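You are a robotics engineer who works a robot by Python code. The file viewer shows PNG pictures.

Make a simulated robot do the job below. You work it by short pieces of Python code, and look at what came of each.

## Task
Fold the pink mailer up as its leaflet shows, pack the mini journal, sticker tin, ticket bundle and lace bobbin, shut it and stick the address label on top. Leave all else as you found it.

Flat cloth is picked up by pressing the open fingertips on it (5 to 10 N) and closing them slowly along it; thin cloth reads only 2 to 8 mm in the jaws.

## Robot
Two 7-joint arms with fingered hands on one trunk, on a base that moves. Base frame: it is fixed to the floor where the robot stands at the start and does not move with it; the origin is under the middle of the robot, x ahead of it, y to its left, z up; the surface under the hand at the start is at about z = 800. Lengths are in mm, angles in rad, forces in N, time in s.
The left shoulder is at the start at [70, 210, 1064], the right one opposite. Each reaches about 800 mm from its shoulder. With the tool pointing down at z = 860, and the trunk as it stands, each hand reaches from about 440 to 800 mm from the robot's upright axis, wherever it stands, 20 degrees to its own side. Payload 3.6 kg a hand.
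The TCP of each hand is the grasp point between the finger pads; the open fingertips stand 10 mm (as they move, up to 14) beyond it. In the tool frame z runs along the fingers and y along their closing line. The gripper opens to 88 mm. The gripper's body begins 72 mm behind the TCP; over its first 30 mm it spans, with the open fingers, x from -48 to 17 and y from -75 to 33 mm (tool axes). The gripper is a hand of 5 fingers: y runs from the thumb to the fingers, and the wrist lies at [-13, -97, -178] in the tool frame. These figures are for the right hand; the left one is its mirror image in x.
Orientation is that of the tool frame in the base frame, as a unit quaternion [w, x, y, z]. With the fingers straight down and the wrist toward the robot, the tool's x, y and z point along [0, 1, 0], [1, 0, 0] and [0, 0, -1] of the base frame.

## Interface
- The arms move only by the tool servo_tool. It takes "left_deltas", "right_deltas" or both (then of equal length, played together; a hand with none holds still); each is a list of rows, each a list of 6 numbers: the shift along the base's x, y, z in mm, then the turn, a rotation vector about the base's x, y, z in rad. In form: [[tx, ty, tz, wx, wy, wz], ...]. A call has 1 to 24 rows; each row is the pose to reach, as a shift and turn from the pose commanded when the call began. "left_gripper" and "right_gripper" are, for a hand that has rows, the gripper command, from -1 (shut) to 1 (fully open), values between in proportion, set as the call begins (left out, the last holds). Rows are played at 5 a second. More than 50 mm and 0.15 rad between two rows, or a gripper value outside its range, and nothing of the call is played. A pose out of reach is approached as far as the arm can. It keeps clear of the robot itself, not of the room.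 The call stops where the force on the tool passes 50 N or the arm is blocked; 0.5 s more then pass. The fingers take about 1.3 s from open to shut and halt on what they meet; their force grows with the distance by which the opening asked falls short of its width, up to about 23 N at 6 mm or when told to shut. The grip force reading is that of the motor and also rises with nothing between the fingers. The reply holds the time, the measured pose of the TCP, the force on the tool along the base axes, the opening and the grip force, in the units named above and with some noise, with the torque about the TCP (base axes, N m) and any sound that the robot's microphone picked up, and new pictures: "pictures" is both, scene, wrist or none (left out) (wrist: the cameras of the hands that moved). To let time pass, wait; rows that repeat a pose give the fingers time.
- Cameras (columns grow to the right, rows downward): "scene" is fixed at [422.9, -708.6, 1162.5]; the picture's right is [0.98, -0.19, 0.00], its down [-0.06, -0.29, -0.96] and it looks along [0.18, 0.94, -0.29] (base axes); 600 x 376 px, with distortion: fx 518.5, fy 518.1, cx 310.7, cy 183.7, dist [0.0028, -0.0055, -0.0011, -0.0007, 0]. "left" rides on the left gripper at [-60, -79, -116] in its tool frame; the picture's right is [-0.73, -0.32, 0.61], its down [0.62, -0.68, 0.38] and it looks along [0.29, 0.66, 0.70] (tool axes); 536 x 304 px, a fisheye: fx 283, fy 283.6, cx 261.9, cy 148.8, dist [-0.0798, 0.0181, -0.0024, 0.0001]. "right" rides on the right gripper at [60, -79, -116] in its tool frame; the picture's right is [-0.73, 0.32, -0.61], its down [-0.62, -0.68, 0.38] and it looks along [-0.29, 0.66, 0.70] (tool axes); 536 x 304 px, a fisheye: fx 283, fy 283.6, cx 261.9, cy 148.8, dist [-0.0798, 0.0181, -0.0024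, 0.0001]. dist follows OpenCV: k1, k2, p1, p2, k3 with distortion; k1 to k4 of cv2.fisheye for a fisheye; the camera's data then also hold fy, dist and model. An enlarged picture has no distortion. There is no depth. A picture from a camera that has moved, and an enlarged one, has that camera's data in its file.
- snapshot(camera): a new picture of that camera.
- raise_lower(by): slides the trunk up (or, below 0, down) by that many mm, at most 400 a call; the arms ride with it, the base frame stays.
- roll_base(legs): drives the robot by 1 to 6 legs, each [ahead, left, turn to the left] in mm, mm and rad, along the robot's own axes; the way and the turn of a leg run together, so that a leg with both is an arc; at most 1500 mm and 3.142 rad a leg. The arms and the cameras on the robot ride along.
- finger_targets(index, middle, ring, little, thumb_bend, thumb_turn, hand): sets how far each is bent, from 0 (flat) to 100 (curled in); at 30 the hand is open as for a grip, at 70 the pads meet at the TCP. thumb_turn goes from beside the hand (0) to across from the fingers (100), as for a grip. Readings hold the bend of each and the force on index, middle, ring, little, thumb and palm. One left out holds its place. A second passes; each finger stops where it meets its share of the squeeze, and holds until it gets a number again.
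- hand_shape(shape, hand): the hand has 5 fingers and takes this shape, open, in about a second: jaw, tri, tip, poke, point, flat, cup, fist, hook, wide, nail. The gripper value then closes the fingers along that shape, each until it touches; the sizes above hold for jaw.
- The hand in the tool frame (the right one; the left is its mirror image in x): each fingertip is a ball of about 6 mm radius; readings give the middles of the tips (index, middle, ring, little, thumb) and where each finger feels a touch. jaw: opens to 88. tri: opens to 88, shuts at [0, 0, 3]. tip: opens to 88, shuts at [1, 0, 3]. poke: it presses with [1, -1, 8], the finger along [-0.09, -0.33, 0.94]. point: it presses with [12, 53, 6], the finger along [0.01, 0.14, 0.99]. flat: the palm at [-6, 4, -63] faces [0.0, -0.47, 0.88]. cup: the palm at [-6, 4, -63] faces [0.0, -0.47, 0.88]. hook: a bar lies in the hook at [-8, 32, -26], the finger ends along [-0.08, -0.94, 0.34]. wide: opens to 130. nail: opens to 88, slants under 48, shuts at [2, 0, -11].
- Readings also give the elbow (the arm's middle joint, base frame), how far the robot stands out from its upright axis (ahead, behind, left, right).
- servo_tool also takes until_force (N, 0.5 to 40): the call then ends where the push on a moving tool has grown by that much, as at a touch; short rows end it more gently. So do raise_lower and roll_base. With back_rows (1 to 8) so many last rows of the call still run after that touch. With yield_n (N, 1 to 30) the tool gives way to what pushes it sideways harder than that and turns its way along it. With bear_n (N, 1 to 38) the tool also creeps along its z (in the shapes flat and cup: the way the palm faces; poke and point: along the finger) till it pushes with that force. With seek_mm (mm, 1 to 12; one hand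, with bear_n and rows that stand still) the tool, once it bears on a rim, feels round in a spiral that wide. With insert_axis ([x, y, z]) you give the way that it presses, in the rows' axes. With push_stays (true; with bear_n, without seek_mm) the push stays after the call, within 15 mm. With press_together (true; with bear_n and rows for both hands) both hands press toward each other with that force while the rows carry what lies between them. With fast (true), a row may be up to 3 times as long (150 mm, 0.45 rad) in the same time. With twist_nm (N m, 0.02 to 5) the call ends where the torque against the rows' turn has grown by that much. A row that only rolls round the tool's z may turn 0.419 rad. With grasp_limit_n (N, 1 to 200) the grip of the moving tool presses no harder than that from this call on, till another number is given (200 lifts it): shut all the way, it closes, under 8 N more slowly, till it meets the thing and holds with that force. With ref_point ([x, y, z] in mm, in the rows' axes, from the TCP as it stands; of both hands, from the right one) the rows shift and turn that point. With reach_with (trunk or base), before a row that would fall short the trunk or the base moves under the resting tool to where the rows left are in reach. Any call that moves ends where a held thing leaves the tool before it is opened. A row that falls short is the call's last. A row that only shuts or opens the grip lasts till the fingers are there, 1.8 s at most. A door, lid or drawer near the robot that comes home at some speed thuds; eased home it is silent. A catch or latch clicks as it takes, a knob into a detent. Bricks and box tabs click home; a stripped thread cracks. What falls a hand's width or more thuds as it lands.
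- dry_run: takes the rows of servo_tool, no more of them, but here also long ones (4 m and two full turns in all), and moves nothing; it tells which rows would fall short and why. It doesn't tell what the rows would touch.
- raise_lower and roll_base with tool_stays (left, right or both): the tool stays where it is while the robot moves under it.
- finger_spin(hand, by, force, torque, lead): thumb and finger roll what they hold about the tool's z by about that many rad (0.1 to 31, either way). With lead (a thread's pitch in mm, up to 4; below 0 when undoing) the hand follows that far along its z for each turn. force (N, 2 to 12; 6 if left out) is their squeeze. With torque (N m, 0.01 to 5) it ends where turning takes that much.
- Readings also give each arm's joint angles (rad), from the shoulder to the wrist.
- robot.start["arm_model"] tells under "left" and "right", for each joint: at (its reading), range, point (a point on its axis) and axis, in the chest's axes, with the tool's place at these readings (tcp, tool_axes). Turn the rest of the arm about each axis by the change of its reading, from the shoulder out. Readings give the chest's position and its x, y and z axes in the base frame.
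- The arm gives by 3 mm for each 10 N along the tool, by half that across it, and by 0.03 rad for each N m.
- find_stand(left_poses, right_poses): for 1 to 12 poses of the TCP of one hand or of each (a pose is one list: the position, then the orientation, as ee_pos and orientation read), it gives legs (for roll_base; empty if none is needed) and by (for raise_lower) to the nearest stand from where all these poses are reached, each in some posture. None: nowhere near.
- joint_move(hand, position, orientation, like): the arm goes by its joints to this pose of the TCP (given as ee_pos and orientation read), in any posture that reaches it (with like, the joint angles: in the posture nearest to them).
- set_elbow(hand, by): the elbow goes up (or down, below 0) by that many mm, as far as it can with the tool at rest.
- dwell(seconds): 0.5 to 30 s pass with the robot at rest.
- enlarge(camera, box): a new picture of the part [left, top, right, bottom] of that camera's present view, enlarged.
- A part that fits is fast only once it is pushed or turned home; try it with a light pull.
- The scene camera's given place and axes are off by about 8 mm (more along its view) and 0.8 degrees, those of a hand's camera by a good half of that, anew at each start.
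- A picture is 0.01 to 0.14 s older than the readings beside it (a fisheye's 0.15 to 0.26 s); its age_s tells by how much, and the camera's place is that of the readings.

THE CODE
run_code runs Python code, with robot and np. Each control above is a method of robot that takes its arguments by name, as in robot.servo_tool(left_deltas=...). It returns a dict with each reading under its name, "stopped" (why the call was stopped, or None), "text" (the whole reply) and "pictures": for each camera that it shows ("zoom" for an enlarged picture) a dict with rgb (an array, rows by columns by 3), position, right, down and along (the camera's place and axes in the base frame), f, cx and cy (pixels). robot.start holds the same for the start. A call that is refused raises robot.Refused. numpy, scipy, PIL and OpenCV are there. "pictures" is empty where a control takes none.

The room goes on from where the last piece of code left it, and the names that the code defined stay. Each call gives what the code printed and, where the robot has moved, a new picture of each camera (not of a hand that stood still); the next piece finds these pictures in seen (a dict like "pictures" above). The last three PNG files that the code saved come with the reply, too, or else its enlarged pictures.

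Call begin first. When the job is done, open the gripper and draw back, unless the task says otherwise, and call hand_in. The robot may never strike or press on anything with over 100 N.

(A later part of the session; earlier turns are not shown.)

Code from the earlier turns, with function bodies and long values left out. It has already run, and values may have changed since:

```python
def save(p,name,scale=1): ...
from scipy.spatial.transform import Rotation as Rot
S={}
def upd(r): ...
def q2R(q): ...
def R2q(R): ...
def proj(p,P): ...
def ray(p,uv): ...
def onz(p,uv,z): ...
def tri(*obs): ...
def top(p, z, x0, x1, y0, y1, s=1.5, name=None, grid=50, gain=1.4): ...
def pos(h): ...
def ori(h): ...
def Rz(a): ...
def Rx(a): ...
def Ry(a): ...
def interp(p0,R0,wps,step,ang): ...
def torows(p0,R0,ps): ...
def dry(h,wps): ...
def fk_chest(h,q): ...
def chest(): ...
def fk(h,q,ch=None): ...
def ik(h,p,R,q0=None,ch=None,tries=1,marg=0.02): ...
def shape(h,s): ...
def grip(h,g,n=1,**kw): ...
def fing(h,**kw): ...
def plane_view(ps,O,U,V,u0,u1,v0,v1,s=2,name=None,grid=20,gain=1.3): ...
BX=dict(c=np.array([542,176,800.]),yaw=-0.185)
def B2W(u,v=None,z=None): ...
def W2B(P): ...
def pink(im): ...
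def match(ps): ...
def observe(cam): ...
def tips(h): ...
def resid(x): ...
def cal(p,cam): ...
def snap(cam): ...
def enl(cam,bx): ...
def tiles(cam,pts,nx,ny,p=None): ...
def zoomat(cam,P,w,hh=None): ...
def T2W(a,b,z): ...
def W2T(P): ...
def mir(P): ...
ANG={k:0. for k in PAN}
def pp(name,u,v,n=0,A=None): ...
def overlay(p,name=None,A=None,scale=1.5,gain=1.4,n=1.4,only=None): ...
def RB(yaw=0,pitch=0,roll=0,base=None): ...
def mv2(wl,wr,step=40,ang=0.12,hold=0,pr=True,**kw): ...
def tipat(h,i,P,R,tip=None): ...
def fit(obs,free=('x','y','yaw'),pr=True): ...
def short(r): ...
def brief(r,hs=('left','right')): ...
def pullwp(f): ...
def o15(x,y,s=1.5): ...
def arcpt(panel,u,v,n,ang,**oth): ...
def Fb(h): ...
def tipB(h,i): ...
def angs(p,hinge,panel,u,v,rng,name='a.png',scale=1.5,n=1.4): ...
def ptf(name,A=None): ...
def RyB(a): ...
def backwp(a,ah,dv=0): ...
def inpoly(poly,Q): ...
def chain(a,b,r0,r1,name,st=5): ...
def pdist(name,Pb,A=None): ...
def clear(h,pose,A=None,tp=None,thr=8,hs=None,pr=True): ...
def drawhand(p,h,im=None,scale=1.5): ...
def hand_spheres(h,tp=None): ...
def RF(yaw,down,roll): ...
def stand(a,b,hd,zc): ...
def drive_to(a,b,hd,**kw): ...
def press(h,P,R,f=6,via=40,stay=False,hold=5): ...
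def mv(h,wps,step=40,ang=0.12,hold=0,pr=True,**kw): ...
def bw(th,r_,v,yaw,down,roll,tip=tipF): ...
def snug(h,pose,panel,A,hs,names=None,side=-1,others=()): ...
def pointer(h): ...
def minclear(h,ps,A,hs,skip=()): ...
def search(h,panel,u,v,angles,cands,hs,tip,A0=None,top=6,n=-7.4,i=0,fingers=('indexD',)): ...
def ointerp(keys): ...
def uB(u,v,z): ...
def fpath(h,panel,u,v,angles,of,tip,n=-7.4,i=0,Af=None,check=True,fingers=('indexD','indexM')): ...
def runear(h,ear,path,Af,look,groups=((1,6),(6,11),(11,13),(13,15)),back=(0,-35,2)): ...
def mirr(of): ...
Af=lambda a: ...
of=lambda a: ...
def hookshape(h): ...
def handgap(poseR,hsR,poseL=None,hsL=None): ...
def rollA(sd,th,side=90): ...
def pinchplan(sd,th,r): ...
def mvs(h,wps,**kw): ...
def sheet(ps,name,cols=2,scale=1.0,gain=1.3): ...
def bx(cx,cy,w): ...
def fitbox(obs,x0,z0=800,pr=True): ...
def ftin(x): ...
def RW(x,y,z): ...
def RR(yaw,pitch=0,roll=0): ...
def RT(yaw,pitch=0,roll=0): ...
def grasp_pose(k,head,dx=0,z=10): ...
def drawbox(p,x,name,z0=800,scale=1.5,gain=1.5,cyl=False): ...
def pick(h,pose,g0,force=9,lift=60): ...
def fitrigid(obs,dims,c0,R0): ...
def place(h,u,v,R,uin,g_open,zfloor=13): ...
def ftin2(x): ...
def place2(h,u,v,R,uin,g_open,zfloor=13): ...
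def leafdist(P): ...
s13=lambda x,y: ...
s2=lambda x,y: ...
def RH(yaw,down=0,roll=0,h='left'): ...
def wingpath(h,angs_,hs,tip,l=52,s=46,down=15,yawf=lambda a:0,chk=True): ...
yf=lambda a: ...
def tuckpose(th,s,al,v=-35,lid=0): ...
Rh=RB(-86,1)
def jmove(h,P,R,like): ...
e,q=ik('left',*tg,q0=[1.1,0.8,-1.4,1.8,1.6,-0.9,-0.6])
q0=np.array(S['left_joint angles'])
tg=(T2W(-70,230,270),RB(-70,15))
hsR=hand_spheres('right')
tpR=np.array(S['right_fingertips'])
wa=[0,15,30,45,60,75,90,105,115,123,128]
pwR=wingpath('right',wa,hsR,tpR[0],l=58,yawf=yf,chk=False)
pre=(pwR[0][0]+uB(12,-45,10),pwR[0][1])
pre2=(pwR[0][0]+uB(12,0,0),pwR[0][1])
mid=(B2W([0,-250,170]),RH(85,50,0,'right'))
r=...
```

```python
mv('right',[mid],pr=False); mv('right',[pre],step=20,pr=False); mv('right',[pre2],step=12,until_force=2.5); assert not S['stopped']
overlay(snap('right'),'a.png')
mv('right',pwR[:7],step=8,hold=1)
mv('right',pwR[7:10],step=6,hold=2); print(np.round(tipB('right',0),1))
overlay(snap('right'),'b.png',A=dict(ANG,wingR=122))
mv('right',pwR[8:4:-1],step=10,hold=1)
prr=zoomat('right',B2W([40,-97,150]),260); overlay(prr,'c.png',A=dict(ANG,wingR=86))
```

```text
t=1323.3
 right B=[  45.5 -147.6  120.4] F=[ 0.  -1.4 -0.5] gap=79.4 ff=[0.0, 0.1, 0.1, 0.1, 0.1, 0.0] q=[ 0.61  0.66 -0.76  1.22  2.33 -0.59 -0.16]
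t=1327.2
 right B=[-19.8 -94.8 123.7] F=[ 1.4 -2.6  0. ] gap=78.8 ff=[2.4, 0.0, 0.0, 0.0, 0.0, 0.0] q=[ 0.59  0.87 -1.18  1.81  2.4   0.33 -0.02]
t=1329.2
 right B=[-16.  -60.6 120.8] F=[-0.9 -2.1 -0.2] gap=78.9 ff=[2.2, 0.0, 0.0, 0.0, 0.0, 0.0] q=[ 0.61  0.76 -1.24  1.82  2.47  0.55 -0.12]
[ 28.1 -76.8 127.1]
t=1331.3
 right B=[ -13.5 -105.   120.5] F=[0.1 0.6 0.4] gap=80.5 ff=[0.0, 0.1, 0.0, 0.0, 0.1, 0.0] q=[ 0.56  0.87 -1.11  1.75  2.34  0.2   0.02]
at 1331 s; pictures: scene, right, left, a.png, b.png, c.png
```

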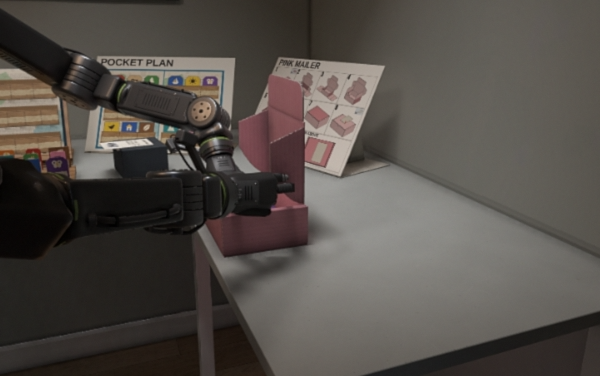

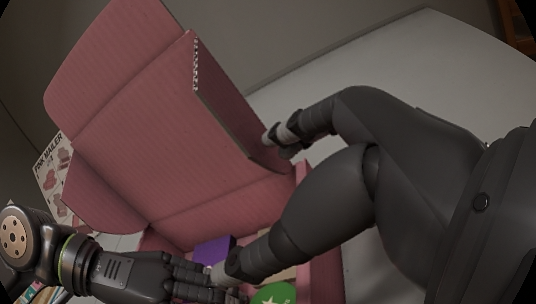

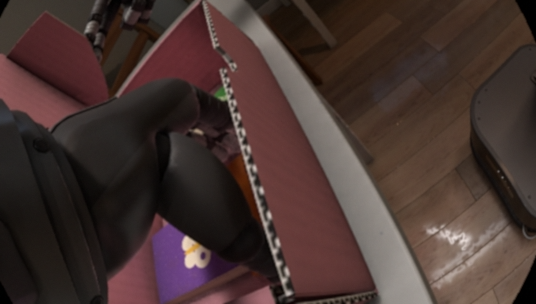

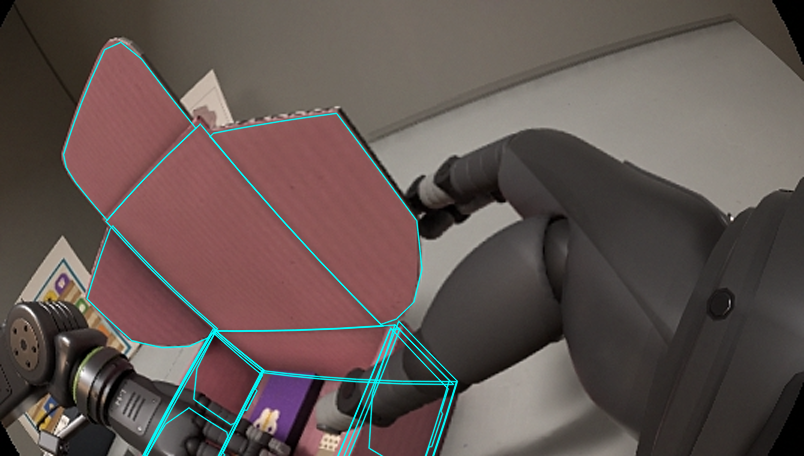

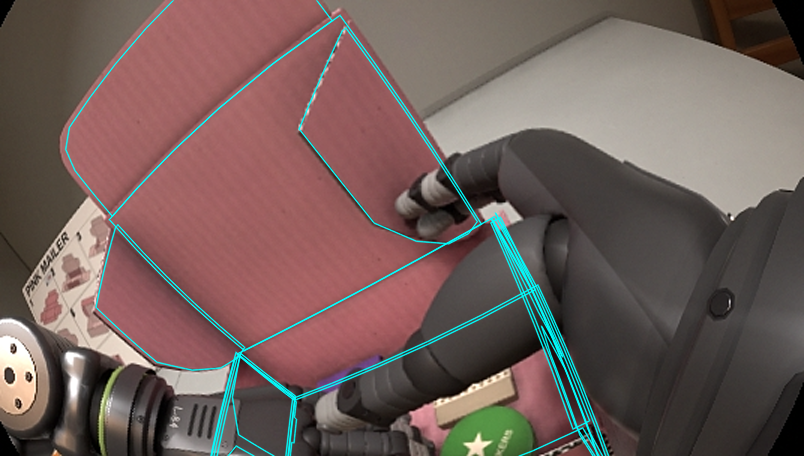

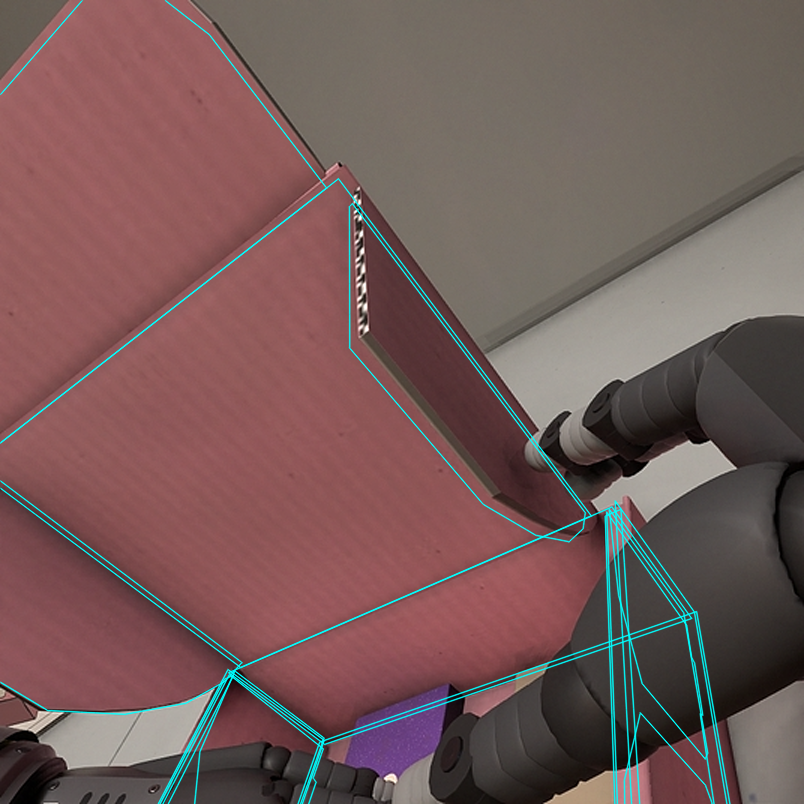

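```python
mv('right',pwR[6:11],step=7,hold=2); print(np.round(tipB('right',0),1))
mv('right',pwR[9:4:-1],step=10,hold=1)
prr=zoomat('right',B2W([40,-97,150]),260); overlay(prr,'c.png',A=dict(ANG,wingR=87))
```

```text
t=1336.1
 right B=[-14.2 -59.3 124.1] F=[-1.1 -1.9  0.4] gap=80.4 ff=[2.1, 0.0, 0.0, 0.0, 0.1, 0.0] q=[ 0.63  0.75 -1.26  1.83  2.5   0.58 -0.14]
[ 29.  -75.2 130. ]
t=1338.0
 right B=[ -17.4 -106.9  120.4] F=[-0.8 -0.4  0.3] gap=80.4 ff=[0.0, 0.1, 0.0, 0.1, 0.1, 0.1] q=[ 0.55  0.87 -1.1   1.76  2.31  0.2   0.04]
at 1338 s; pictures: scene, c.png
```

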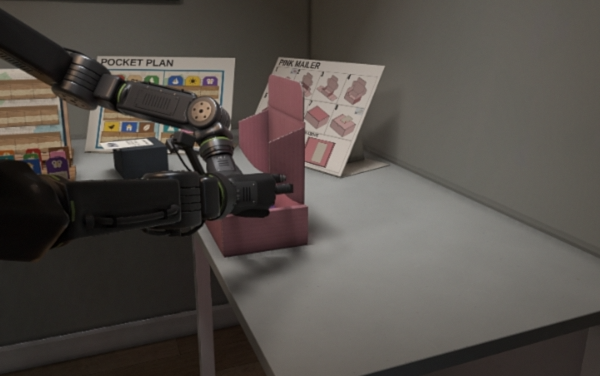

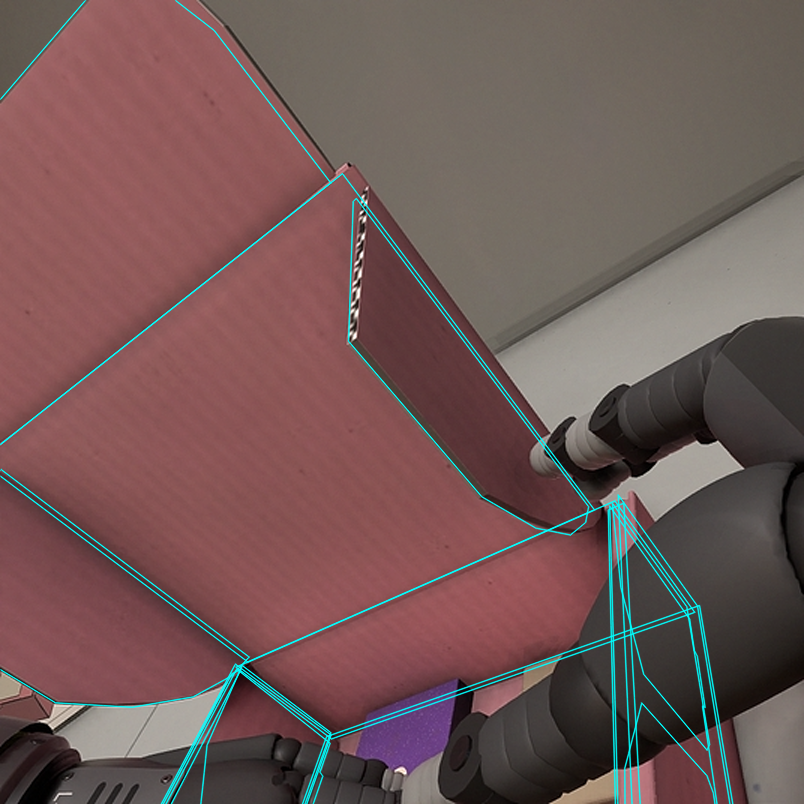

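```python
ANG.update(wingR=88.5,lid=0.5)
mv('right',[(pos('right')+uB(-5,-50,10),None),mid,(B2W([0,-260,250]),RB(50,20))],pr=False)
shape('right','jaw'); grip('right',-0.3,3)
hs0=hand_spheres('right',tp=[[5,7,3],[-9,7,3],[-23,7,0],[-36,8,-10],[0,-8,3]])
wr=[(0,8),(0,14),(10,23),(20,33),(30,43),(40,53),(50,63),(57,70)]
pT=[tuckpose(th,16,al,v=-40,lid=0.5) for th,al in wr]
for (th,al),ps_ in zip(wr,pT): print(th,al,list(clear('right',ps_,dict(ANG,tuck=th),hs=hs0,thr=3,pr=False).items())[:5],handgap(ps_,hs0))
up=tuckpose(0,88,8,v=-40,lid=0.5)
seq=interp(pos('right'),ori('right'),[(B2W([50,-150,305]),RB(20,12)),up]+pT+[tuckpose(38,52,42,-40),tuckpose(70,52,60,-40),tuckpose(106,52,72,-40)],60,0.3)
r=robot.dry_run(right_deltas=torows(pos('right'),ori('right'),seq)); print(len(seq),r['text'],handgap(tuckpose(106,52,72,-40),hs0))
```

```text
0 8 [('tuck/littleD', -0.9), ('tuck/ringD', -0.5), ('tuck/indexD', -0.1), ('tuck/middleD', -0.1), ('tuck/thumbD', 0.1)] (130, 'wrist', 'cam')
0 14 [('tuck/littleD', -2.1), ('tuck/ringD', -0.6), ('tuck/thumbD', -0.4), ('tuck/indexD', 0.1), ('tuck/middleD', 0.1)] (121, 'wrist', 'cam')
10 23 [('tuck/littleD', -1.9), ('tuck/ringD', -0.6), ('tuck/thumbD', -0.3), ('tuck/indexD', 0.1), ('tuck/middleD', 0.1)] (108, 'wrist', 'cam')
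20 33 [('tuck/littleD', -1.9), ('tuck/ringD', -0.6), ('tuck/thumbD', -0.3), ('tuck/indexD', 0.1), ('tuck/middleD', 0.1)] (94, 'wrist', 'cam')
30 43 [('tuck/littleD', -1.9), ('tuck/ringD', -0.6), ('tuck/thumbD', -0.3), ('tuck/indexD', 0.1), ('tuck/middleD', 0.1)] (82, 'wrist', 'cam')
40 53 [('tuck/littleD', -1.9), ('tuck/ringD', -0.6), ('tuck/thumbD', -0.3), ('tuck/indexD', 0.1), ('tuck/middleD', 0.1)] (73, 'wrist', 'cam')
50 63 [('tuck/littleD', -1.9), ('tuck/ringD', -0.6), ('tuck/thumbD', -0.3), ('tuck/indexD', 0.1), ('tuck/middleD', 0.1)] (59, 'wristring', 'cam')
57 70 [('tuck/littleD', -1.9), ('tuck/ringD', -0.6), ('tuck/thumbD', -0.3), ('tuck/indexD', 0.1), ('tuck/middleD', 0.1)] (48, 'wristring', 'cam')
19 every row is in reach
right fingertips at the last pose, as now bent (base frame): [[522.0, 153.0, 1013.0], [524.0, 139.0, 1013.0], [525.0, 125.0, 1015.0], [518.0, 110.0, 1020.0], [509.0, 145.0, 973.0]] (60, 'wristring', 'cam')
at 1347 s; pictures: scene, right
```

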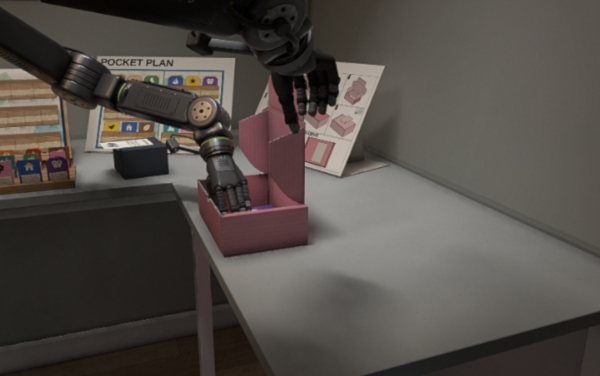

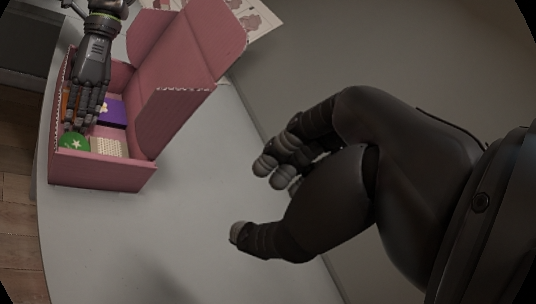

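```python
mv('right',[(B2W([50,-150,305]),RB(20,12)),up],step=30)
mv('right',[pT[0]],step=10,until_force=2.5); assert not S['stopped']
brief(grip('right',-1,6,grasp_limit_n=7),('right',))
mv('right',pT[1:5],step=5,ang=0.05,hold=1,until_force=8); print(S['right_touch'])
z=zoomat('scene',B2W([50,-50,200]),220); overlay(z,'a.png',A=dict(ANG,tuck=30))
```

```text
t=1351.8
 right B=[ 73.  -40.5 294.9] F=[-0.4  0.8 -0.2] gap=30.9 ff=[0.0, 0.0, 0.0, 0.1, 0.0, 0.1] q=[ 1.98  0.32 -2.04  1.52  1.19 -1.    1.4 ]
t=1355.3
 right B=[ 72.5 -39.3 225.4] F=[ 0.2 -0.9  0.2] gap=30.9 ff=[0.1, 0.0, 0.1, 0.0, 0.1, 0.0] q=[ 1.87  0.3  -2.1   1.54  1.01 -0.95  1.55]
t=1357.9
 right B=[ 72.4 -39.1 225.3] F=[-0.8  0.3  0.4] gap=0.1 ff=[3.4, 0.1, 1.8, 1.8, 7.3, 0.0] q=[ 1.87  0.3  -2.1   1.54  1.01 -0.95  1.54]
t=1361.6
 right B=[ 61.3 -40.2 225.8] F=[-1.8 -0.2  6.6] gap=2.1 ff=[3.2, 0.3, 3.1, 5.3, 10.5, 0.0] q=[ 1.75  0.31 -2.23  1.8   0.11 -1.34  2.17]
[[5.2, -3.4, 1.6], None, [-24.1, -1.8, -1.2], [-39.9, 11.7, -44.6], [1.1, -5.6, 3.2]]
at 1362 s; pictures: scene, right, a.png
```

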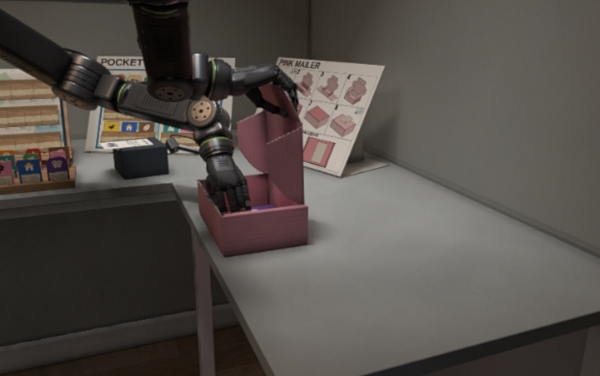

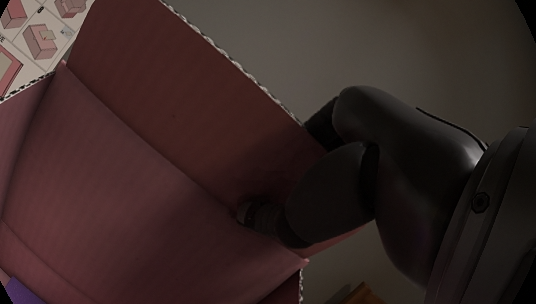

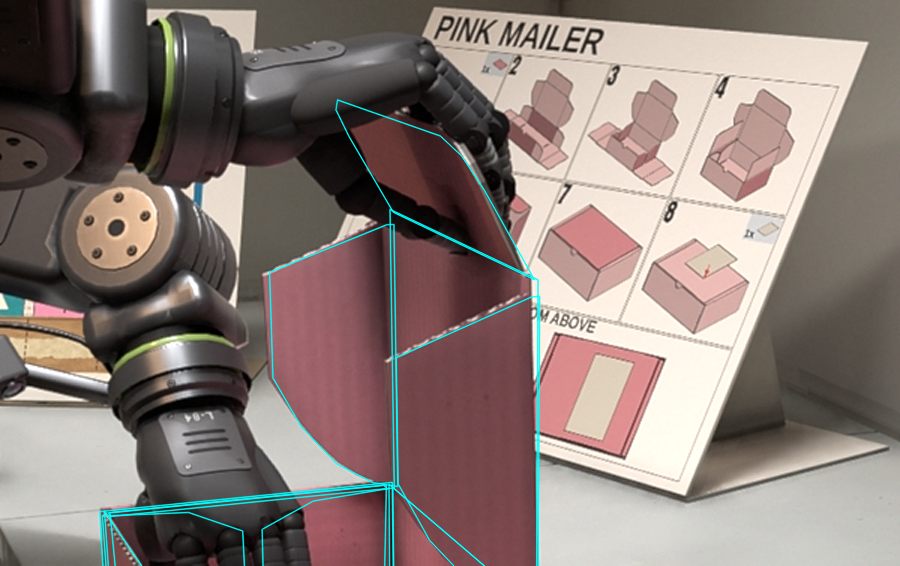

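```python
wr2=[(37,53),(47,63),(55,71)]
pT2=[tuckpose(th,18.5,al,v=-40,lid=1) for th,al in wr2]
mv('right',pT2,step=5,ang=0.05,hold=1,until_force=8); print(S['right_touch'],np.round(W2T(S['right_elbow'])))
z=zoomat('scene',B2W([50,-50,200]),220); overlay(z,'a.png',A=dict(ANG,tuck=55,lid=1.5))
```

```text
t=1367.0
 right B=[ 59.5 -39.6 223.9] F=[-1.7  0.3  2.6] gap=2.1 ff=[2.8, 1.2, 2.8, 2.8, 9.2, 0.0] q=[ 0.52  0.25 -0.83  1.78 -0.76 -0.96  1.14]
  stopped in row 7 (right hand): the force on the tool changed by as much as was asked; the commanded pose now lies on the row's line, as far along as the tool got
[[5.1, -2.8, 2.1], [-10.1, -1.8, -0.1], [-24.1, -1.5, -0.7], [-41.7, 11.7, -45.5], [1.5, -5.5, 2.8]] [-236. -100.  169.]
at 1367 s; pictures: scene, right, a.png
```

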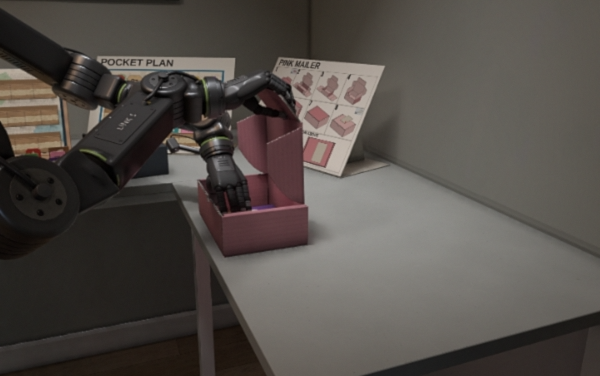

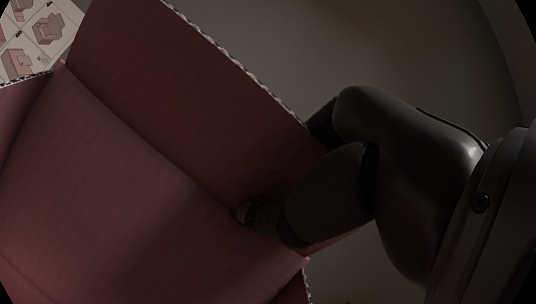

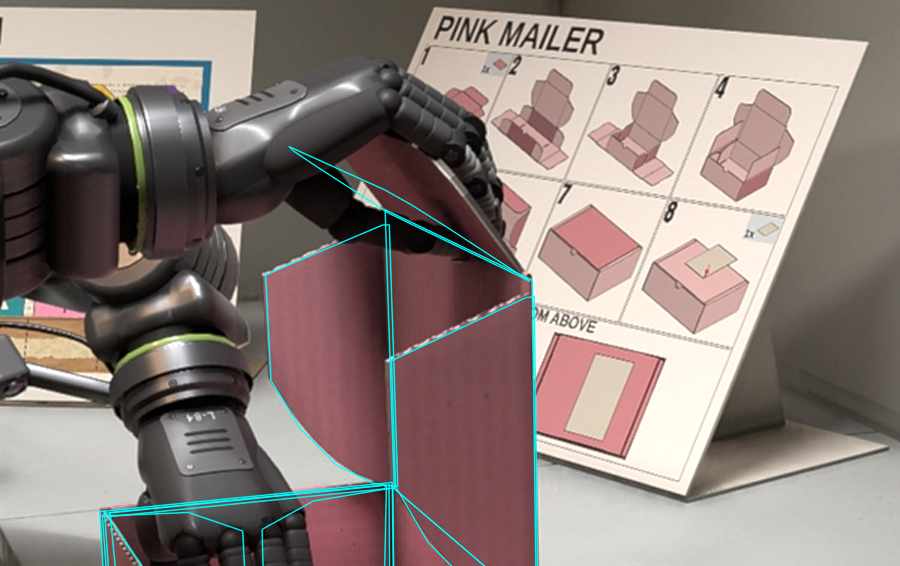

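```python
def pitch_of(h):
    z=Rz(BX['yaw']).T@ori(h)[:,2]; return np.degrees(np.arctan2(z[0],-z[2]))
print(pitch_of('right'))
wr2=[(50,66),(57,73),(62,78)]
pT2=[tuckpose(th,17.5,al,v=-40,lid=1) for th,al in wr2]
print([handgap(p_,hs0) for p_ in pT2])
mv('right',pT2,step=5,ang=0.04,hold=1,until_force=8); print(pitch_of('right'),S['right_touch'],np.round(W2T(S['right_elbow'])))
z=zoomat('scene',B2W([50,-50,200]),220); overlay(z,'a.png',A=dict(ANG,tuck=62,lid=1.5))
```

```text
54.265572367601834
[(56, 'wristring', 'cam'), (45, 'wristring', 'cam'), (37, 'wristring', 'cam')]
t=1372.5
 right B=[ 54.8 -40.1 217.8] F=[-2.   0.8  9.8] gap=1.3 ff=[4.1, 2.2, 4.3, 3.6, 6.9, 0.0] q=[ 0.47  0.25 -0.92  1.55 -1.55 -0.9   1.82]
78.0614426313846 [[5.4, -1.1, 2.2], [-10.3, -0.1, 0.5], [-23.8, -0.3, -0.6], [-41.3, 11.5, -45.1], [0.4, -3.6, 2.8]] [-248.  -99.  161.]
at 1373 s; pictures: scene, right, a.png
```

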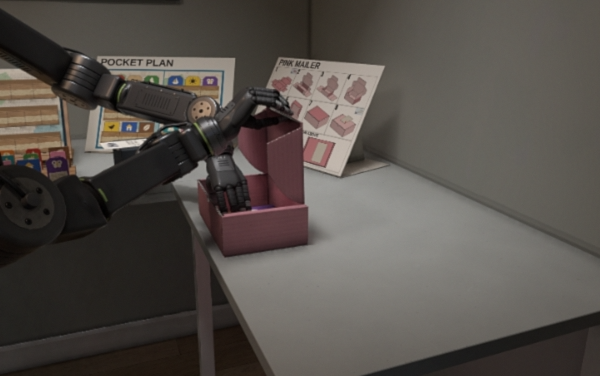

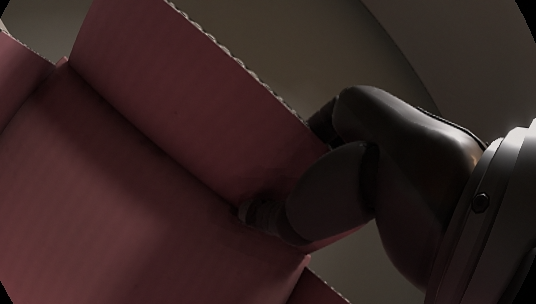

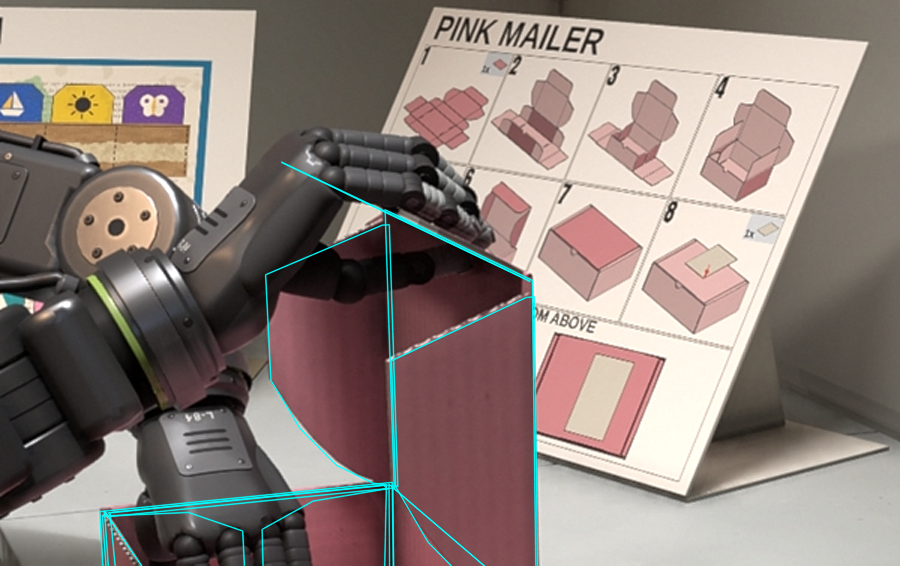

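```python
mvs('right',tuckpose(47,19,60,v=-40,lid=1),step=5,ang=0.05)
brief(grip('right',14/44-1,3),('right',))
mv('right',[tuckpose(47,54,56,v=-40,lid=1)],step=8,hold=1)
z=zoomat('scene',B2W([50,-50,200]),220); overlay(z,'a.png',A=dict(ANG,tuck=47,lid=1)); overlay(snap('right'),'b.png',A=dict(ANG,tuck=47,lid=1))
```

```text
t=1376.7
 right B=[ 56.1 -39.2 220. ] F=[-0.8 -0.6  6.7] gap=0.0 ff=[4.8, 2.1, 3.8, 0.4, 6.8, 0.0] q=[ 0.46  0.23 -0.81  1.74 -0.97 -0.87  1.28]
t=1380.3
 right B=[ 55.5 -39.9 220.9] F=[ 0.4  0.5 -0.1] gap=13.4 ff=[0.0, 0.0, 0.0, 0.0, 0.1, 0.1] q=[ 0.46  0.23 -0.81  1.75 -0.97 -0.87  1.27]
t=1381.8
 right B=[ 31.6 -41.5 240.9] F=[-0.7  0.3  0.4] gap=13.4 ff=[0.0, 0.0, 0.0, 0.0, 0.0, 0.0] q=[ 0.46  0.25 -0.8   1.9  -0.78 -0.99  1.07]
at 1382 s; pictures: scene, right, a.png, b.png
```

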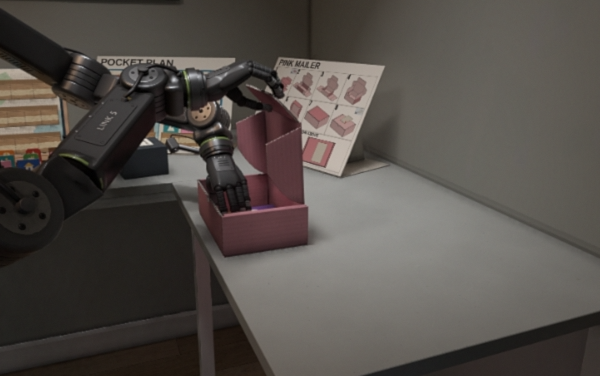

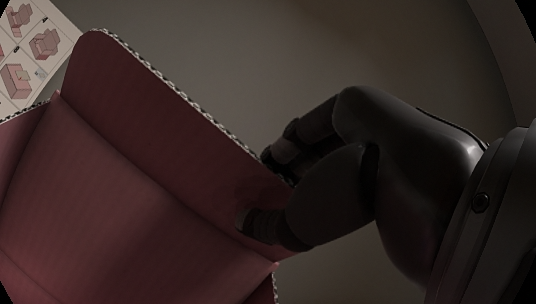

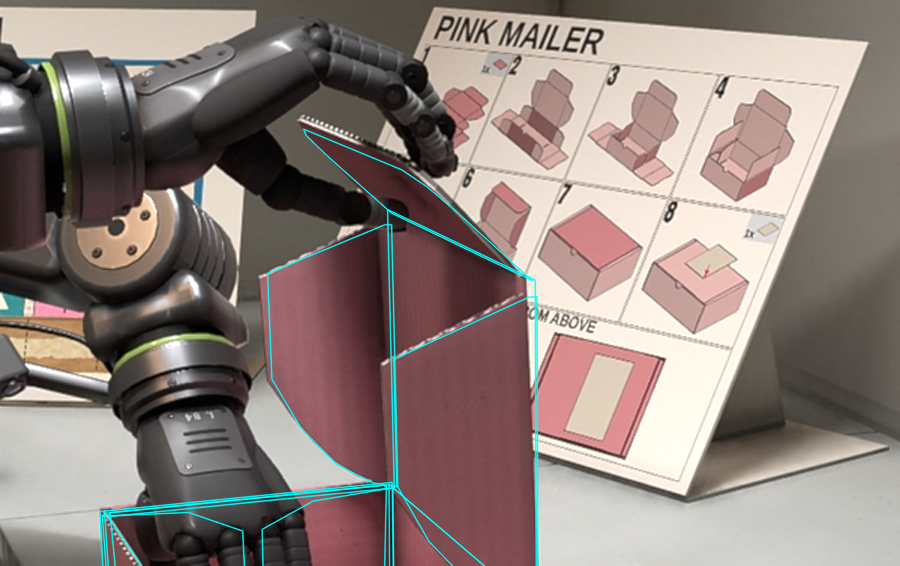

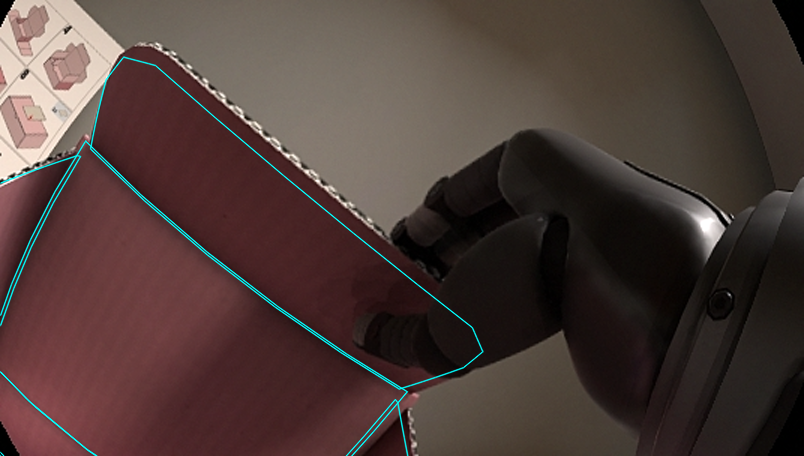

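```python
mv('right',[tuckpose(42,53,54,v=-40,lid=2.5)],step=8,pr=False)
brief(grip('right',-1,4,grasp_limit_n=12),('right',))
wr3=[(50,58),(60,62),(70,66),(80,70)]
mv('right',[tuckpose(th,53,al,v=-40,lid=2) for th,al in wr3],step=4,ang=0.04,hold=1,until_force=12); print(S['right_touch'])
z=zoomat('scene',B2W([50,-50,200]),220); overlay(z,'a.png',A=dict(ANG,tuck=80,lid=2))
if not S['stopped']:
    mv('right',[tuckpose(th,53,al,v=-40,lid=2) for th,al in [(90,73),(100,76)]],step=4,ang=0.04,hold=1,until_force=12); print(S['right_touch'])
    z=zoomat('scene',B2W([50,-50,200]),220); overlay(z,'b.png',A=dict(ANG,tuck=100,lid=2)); overlay(snap('right'),'c.png',A=dict(ANG,tuck=100,lid=2))
```

```text
t=1386.6
 right B=[ 31.  -40.3 245.9] F=[-0.8  0.1 -0.6] gap=0.0 ff=[3.8, 2.5, 3.2, 1.9, 12.6, 0.0] q=[ 0.47  0.24 -0.8   1.92 -0.72 -1.04  1.01]
t=1389.6
 right B=[ 15.2 -38.9 216.8] F=[-0.6 -0.8  5.5] gap=0.0 ff=[4.8, 4.7, 6.4, 0.0, 11.4, 0.0] q=[ 0.34  0.26 -0.84  1.79 -1.33 -0.86  1.51]
[[4.7, 1.1, 4.3], [-9.5, 2.0, 3.8], [-23.9, 0.4, 0.9], None, [-0.6, -2.2, 1.8]]
t=1391.9
 right B=[ 15.7 -39.5 201.9] F=[-0.9  0.1 10.1] gap=0.0 ff=[7.3, 9.9, 7.2, 0.1, 14.5, 0.0] q=[ 0.35  0.27 -0.9   1.67 -1.57 -0.91  1.76]
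[[5.5, 3.1, 4.4], [-10.3, 3.3, 7.8], [-24.2, 2.4, 3.9], None, [0.7, -4.9, -6.2]]
at 1392 s; pictures: scene, right, a.png, b.png, c.png
```

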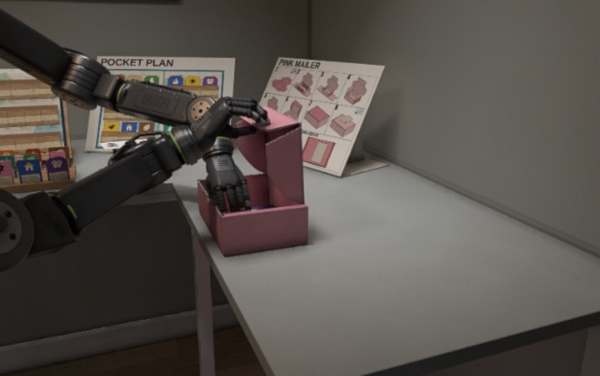

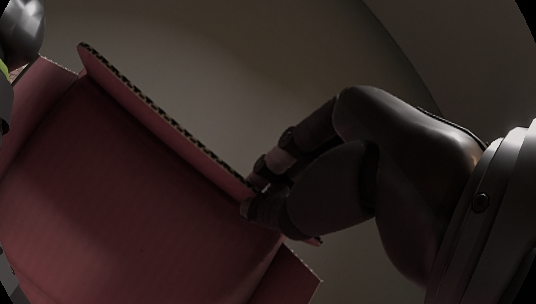

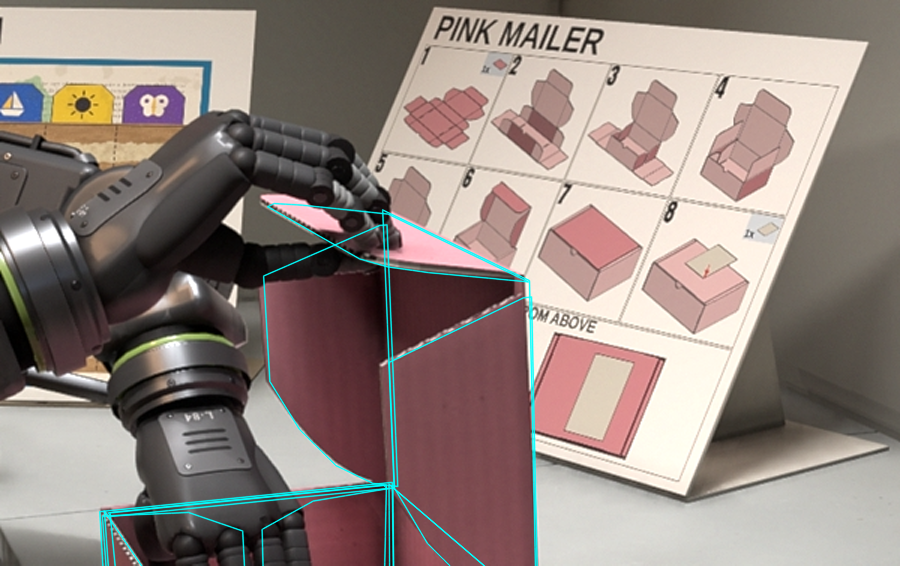

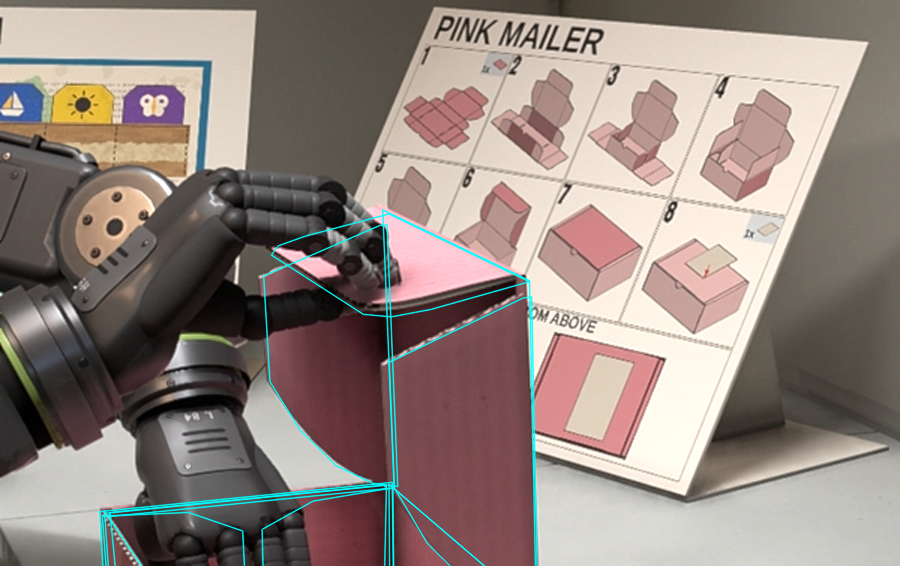

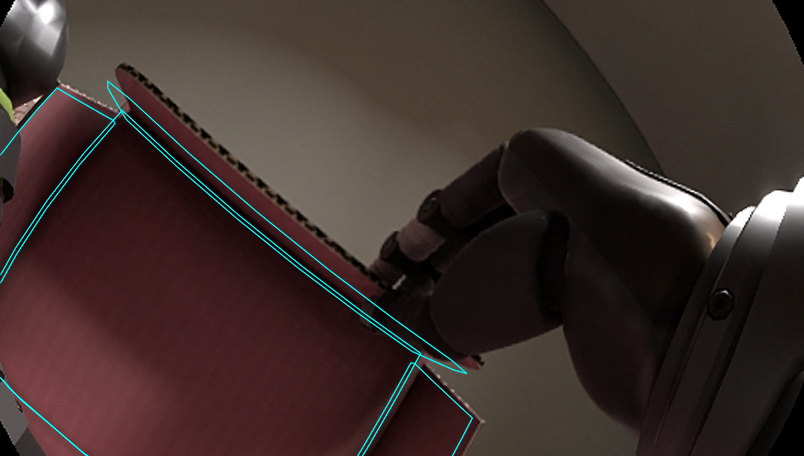

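```python
brief(grip('right',12/44-1,3,grasp_limit_n=200),('right',))
R_=ori('right')
tp_=np.array(S['right_fingertips'][1]); print(tp_)
pth=[tipat('right',1,B2W(pp('tuck',278+47,-49,-7.4,dict(ANG,tuck=th,lid=2))),R_,tp_) for th in(96,101,105)]
mv('right',pth,step=3,hold=2,until_force=8); print(np.round(tipB('right',1),1),S['right_touch'])
z=zoomat('scene',B2W([50,-50,200]),160); overlay(z,'a.png',A=dict(ANG,tuck=105,lid=2)); save(z,'b.png',1.5)
```

```text
t=1397.5
 right B=[ 15.8 -39.6 202.7] F=[-0.1  0.6  1.5] gap=10.2 ff=[1.6, 0.7, 0.0, 0.0, 0.1, 0.1] q=[ 0.35  0.27 -0.9   1.67 -1.58 -0.91  1.77]
[-9.7 13.6  3.6]
t=1399.5
 right B=[ 16.5 -39.9 185.6] F=[-1.5  0.3  4.4] gap=11.1 ff=[1.5, 2.8, 0.0, 0.0, 0.0, 0.0] q=[ 0.34  0.27 -0.91  1.63 -1.6  -0.92  1.82]
[ 23.8 -49.2 197.6] [[5.2, 7.5, 5.8], [-12.5, 10.7, 10.4], None, None, None]
at 1400 s; pictures: scene, right, a.png, b.png
```

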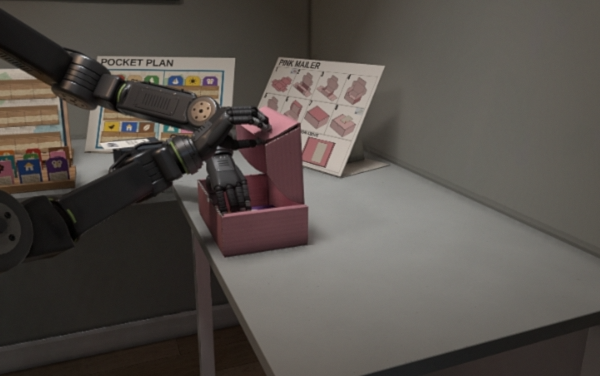

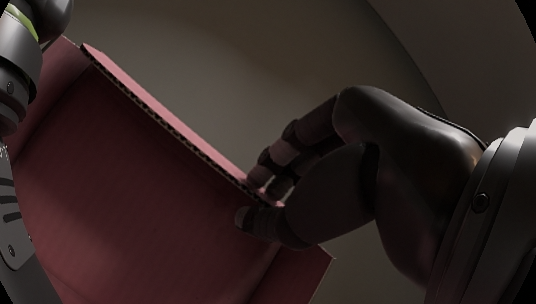

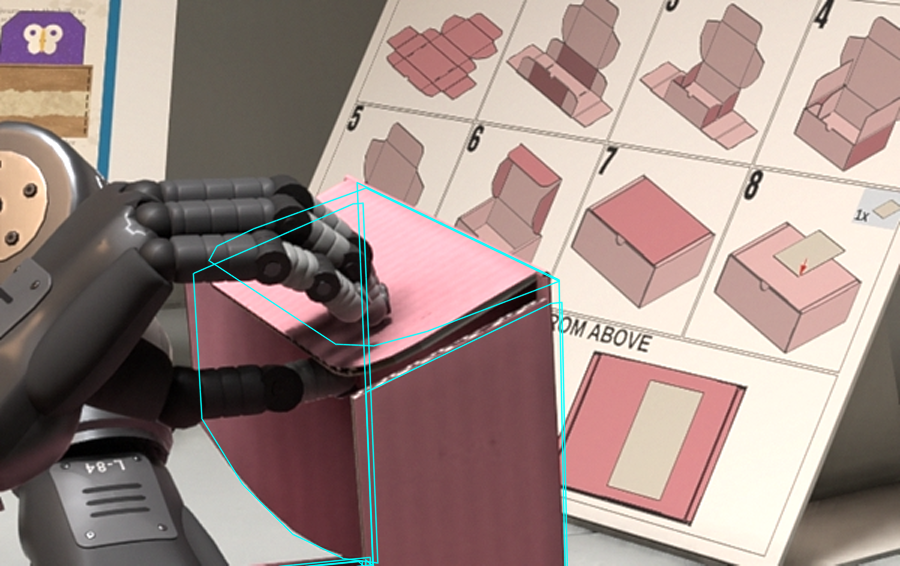

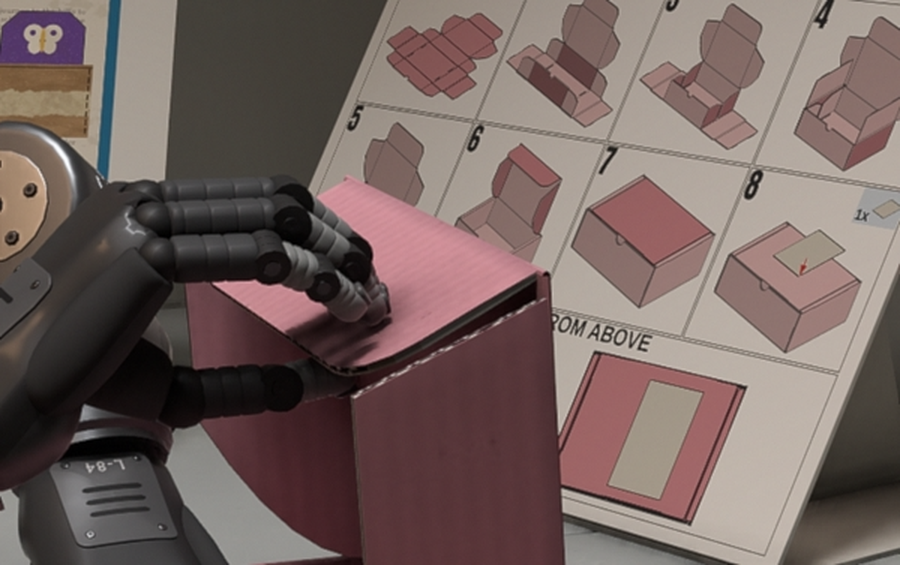

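```python
pth=[tipat('right',1,B2W(pp('tuck',278+s_,-49,-7.4,dict(ANG,tuck=th,lid=2))),R_,tp_) for th,s_ in((95,48),(80,50),(66,52))]
mv('right',pth,step=6,g=24/44-1,hold=1)
mv('right',[(pos('right')+uB(-45,0,12),RB(0,68))],step=12)
z=zoomat('scene',B2W([50,-50,200]),160); overlay(z,'a.png',A=dict(ANG,tuck=78,lid=3)); save(z,'b.png',1.5); pr_=snap('right'); overlay(pr_,'c.png',A=dict(ANG,tuck=78,lid=3),scale=2)
```

```text
t=1404.0
 right B=[ 16.  -41.1 219.6] F=[ 0.6 -0.7  0.8] gap=22.8 ff=[0.0, 0.1, 0.0, 0.0, 0.0, 0.2] q=[ 0.35  0.27 -0.87  1.73 -1.53 -0.88  1.69]
t=1405.6
 right B=[-31.  -40.8 232.6] F=[ 0.9  0.  -0.7] gap=22.8 ff=[0.0, 0.0, 0.0, 0.1, 0.0, 0.0] q=[ 0.23  0.28 -0.84  2.   -1.25 -0.9   1.33]
at 1406 s; pictures: scene, right, a.png, b.png, c.png
```

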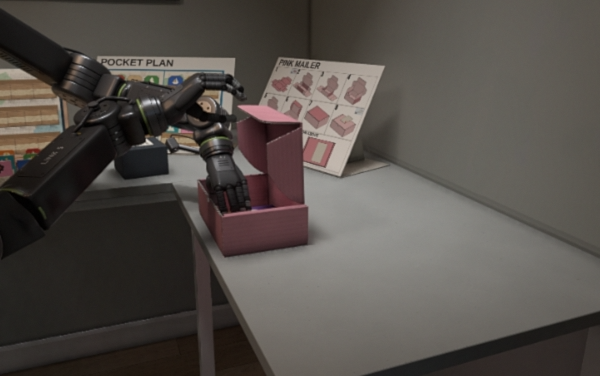

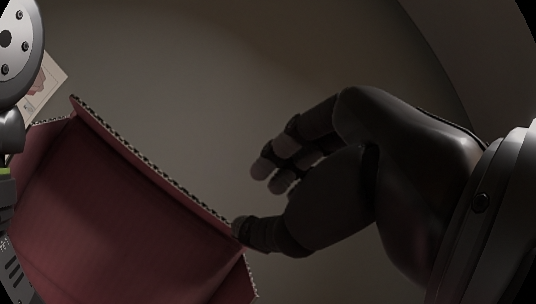

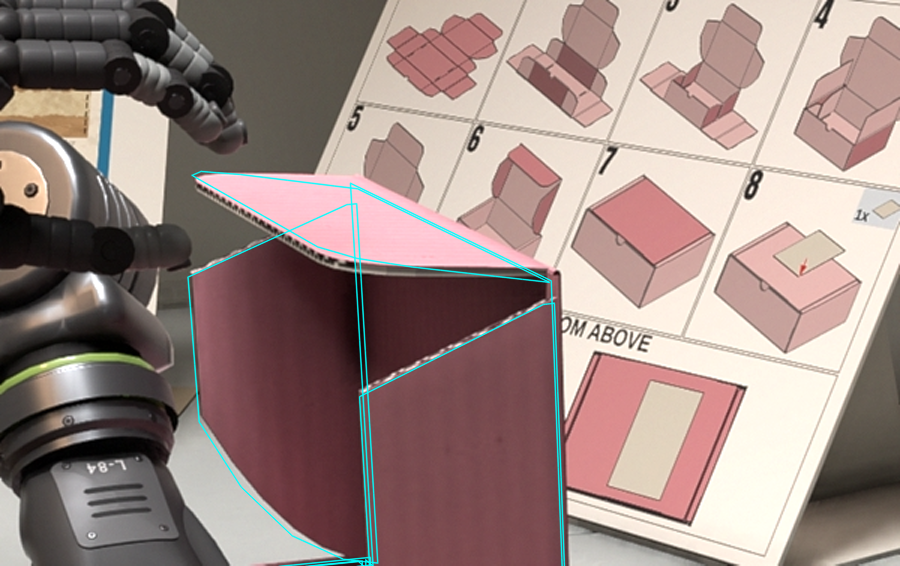

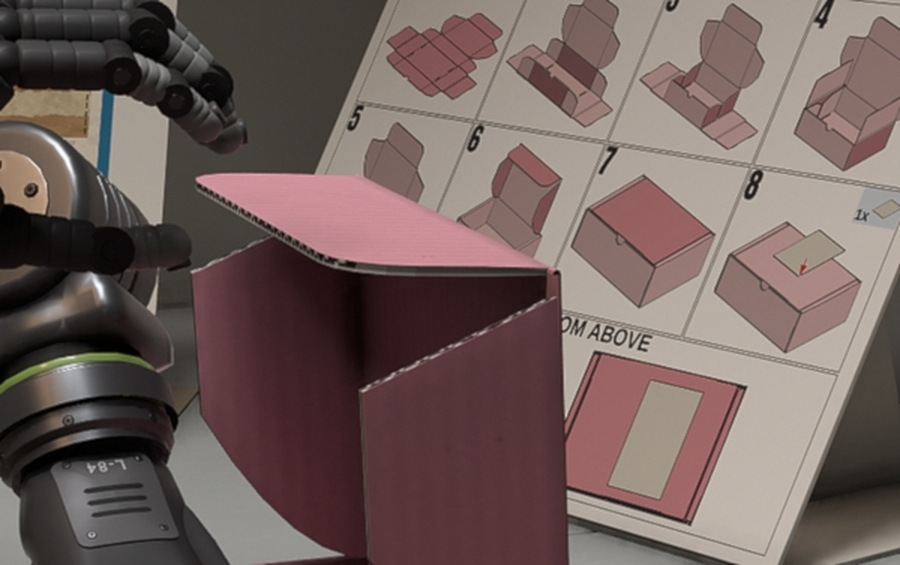

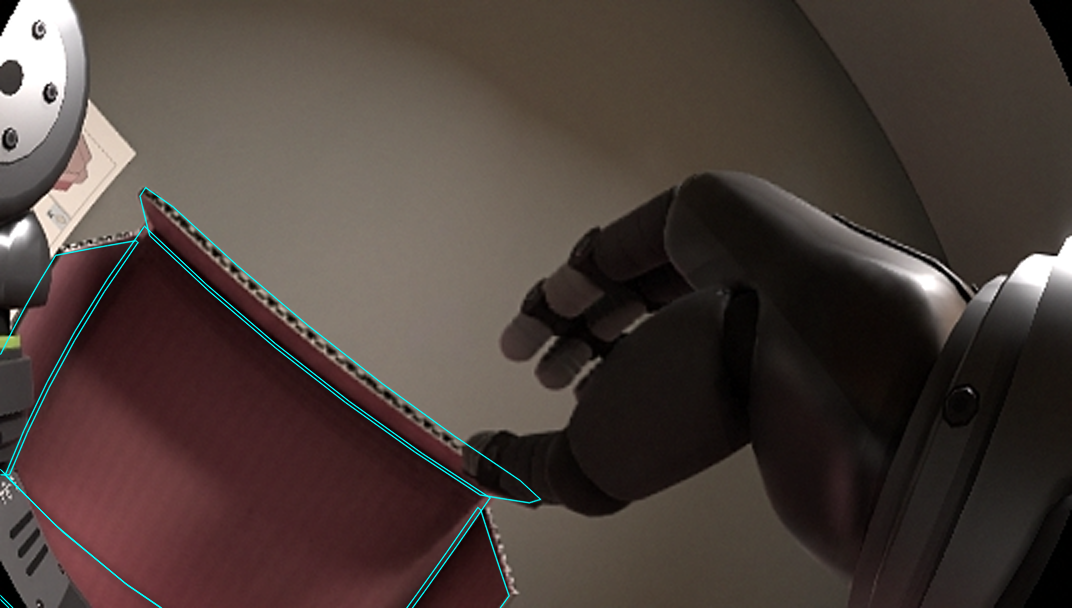

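```python
R_=RB(0,68); tt=np.array(S['right_fingertips'][4])
def thp(th,s_=52,n=7.4): return tipat('right',4,B2W(pp('tuck',280+s_,-40,n,dict(ANG,tuck=th,lid=2))),R_,tt)
mv('right',[thp(88,85),thp(88)],step=8,until_force=2,pr=False); assert not S['stopped']
for th in(76,70,64):
    mv('right',[thp(th)],step=3,hold=3); print(th,np.round(Rz(BX['yaw']).T@S['right_mean force'],2))
z=zoomat('scene',B2W([50,-50,200]),160); overlay(z,'a.png',A=dict(ANG,tuck=64,lid=2))
mv('right',[thp(76),thp(80,80)],step=6,pr=False)
z=zoomat('scene',B2W([50,-50,200]),160); overlay(z,'b.png',A=dict(ANG,tuck=72,lid=2))
```

```text
t=1413.2
 right B=[ 18.3 -39.4 230.1] F=[ 0.8  1.4 -0.3] gap=25.3 ff=[0.1, 0.0, 0.0, 0.0, 0.2, 0.1] q=[ 0.34  0.25 -0.81  1.84 -1.22 -0.85  1.39]
76 [ 0.26 -0.06 -0.12]
t=1414.5
 right B=[ 19.3 -39.  235.5] F=[ 0.4 -0.7 -1.2] gap=24.4 ff=[0.0, 0.1, 0.0, 0.0, 0.8, 0.0] q=[ 0.35  0.24 -0.8   1.85 -1.21 -0.86  1.36]
70 [-0.11  0.22 -0.56]
t=1415.8
 right B=[ 19.2 -40.9 242.3] F=[-0.8  1.1 -1.4] gap=23.4 ff=[0.1, 0.0, 0.1, 0.1, 0.8, 0.0] q=[ 0.35  0.24 -0.8   1.86 -1.18 -0.86  1.34]
64 [ 0.05 -0.13 -0.95]
at 1418 s; pictures: scene, right, a.png, b.png
```

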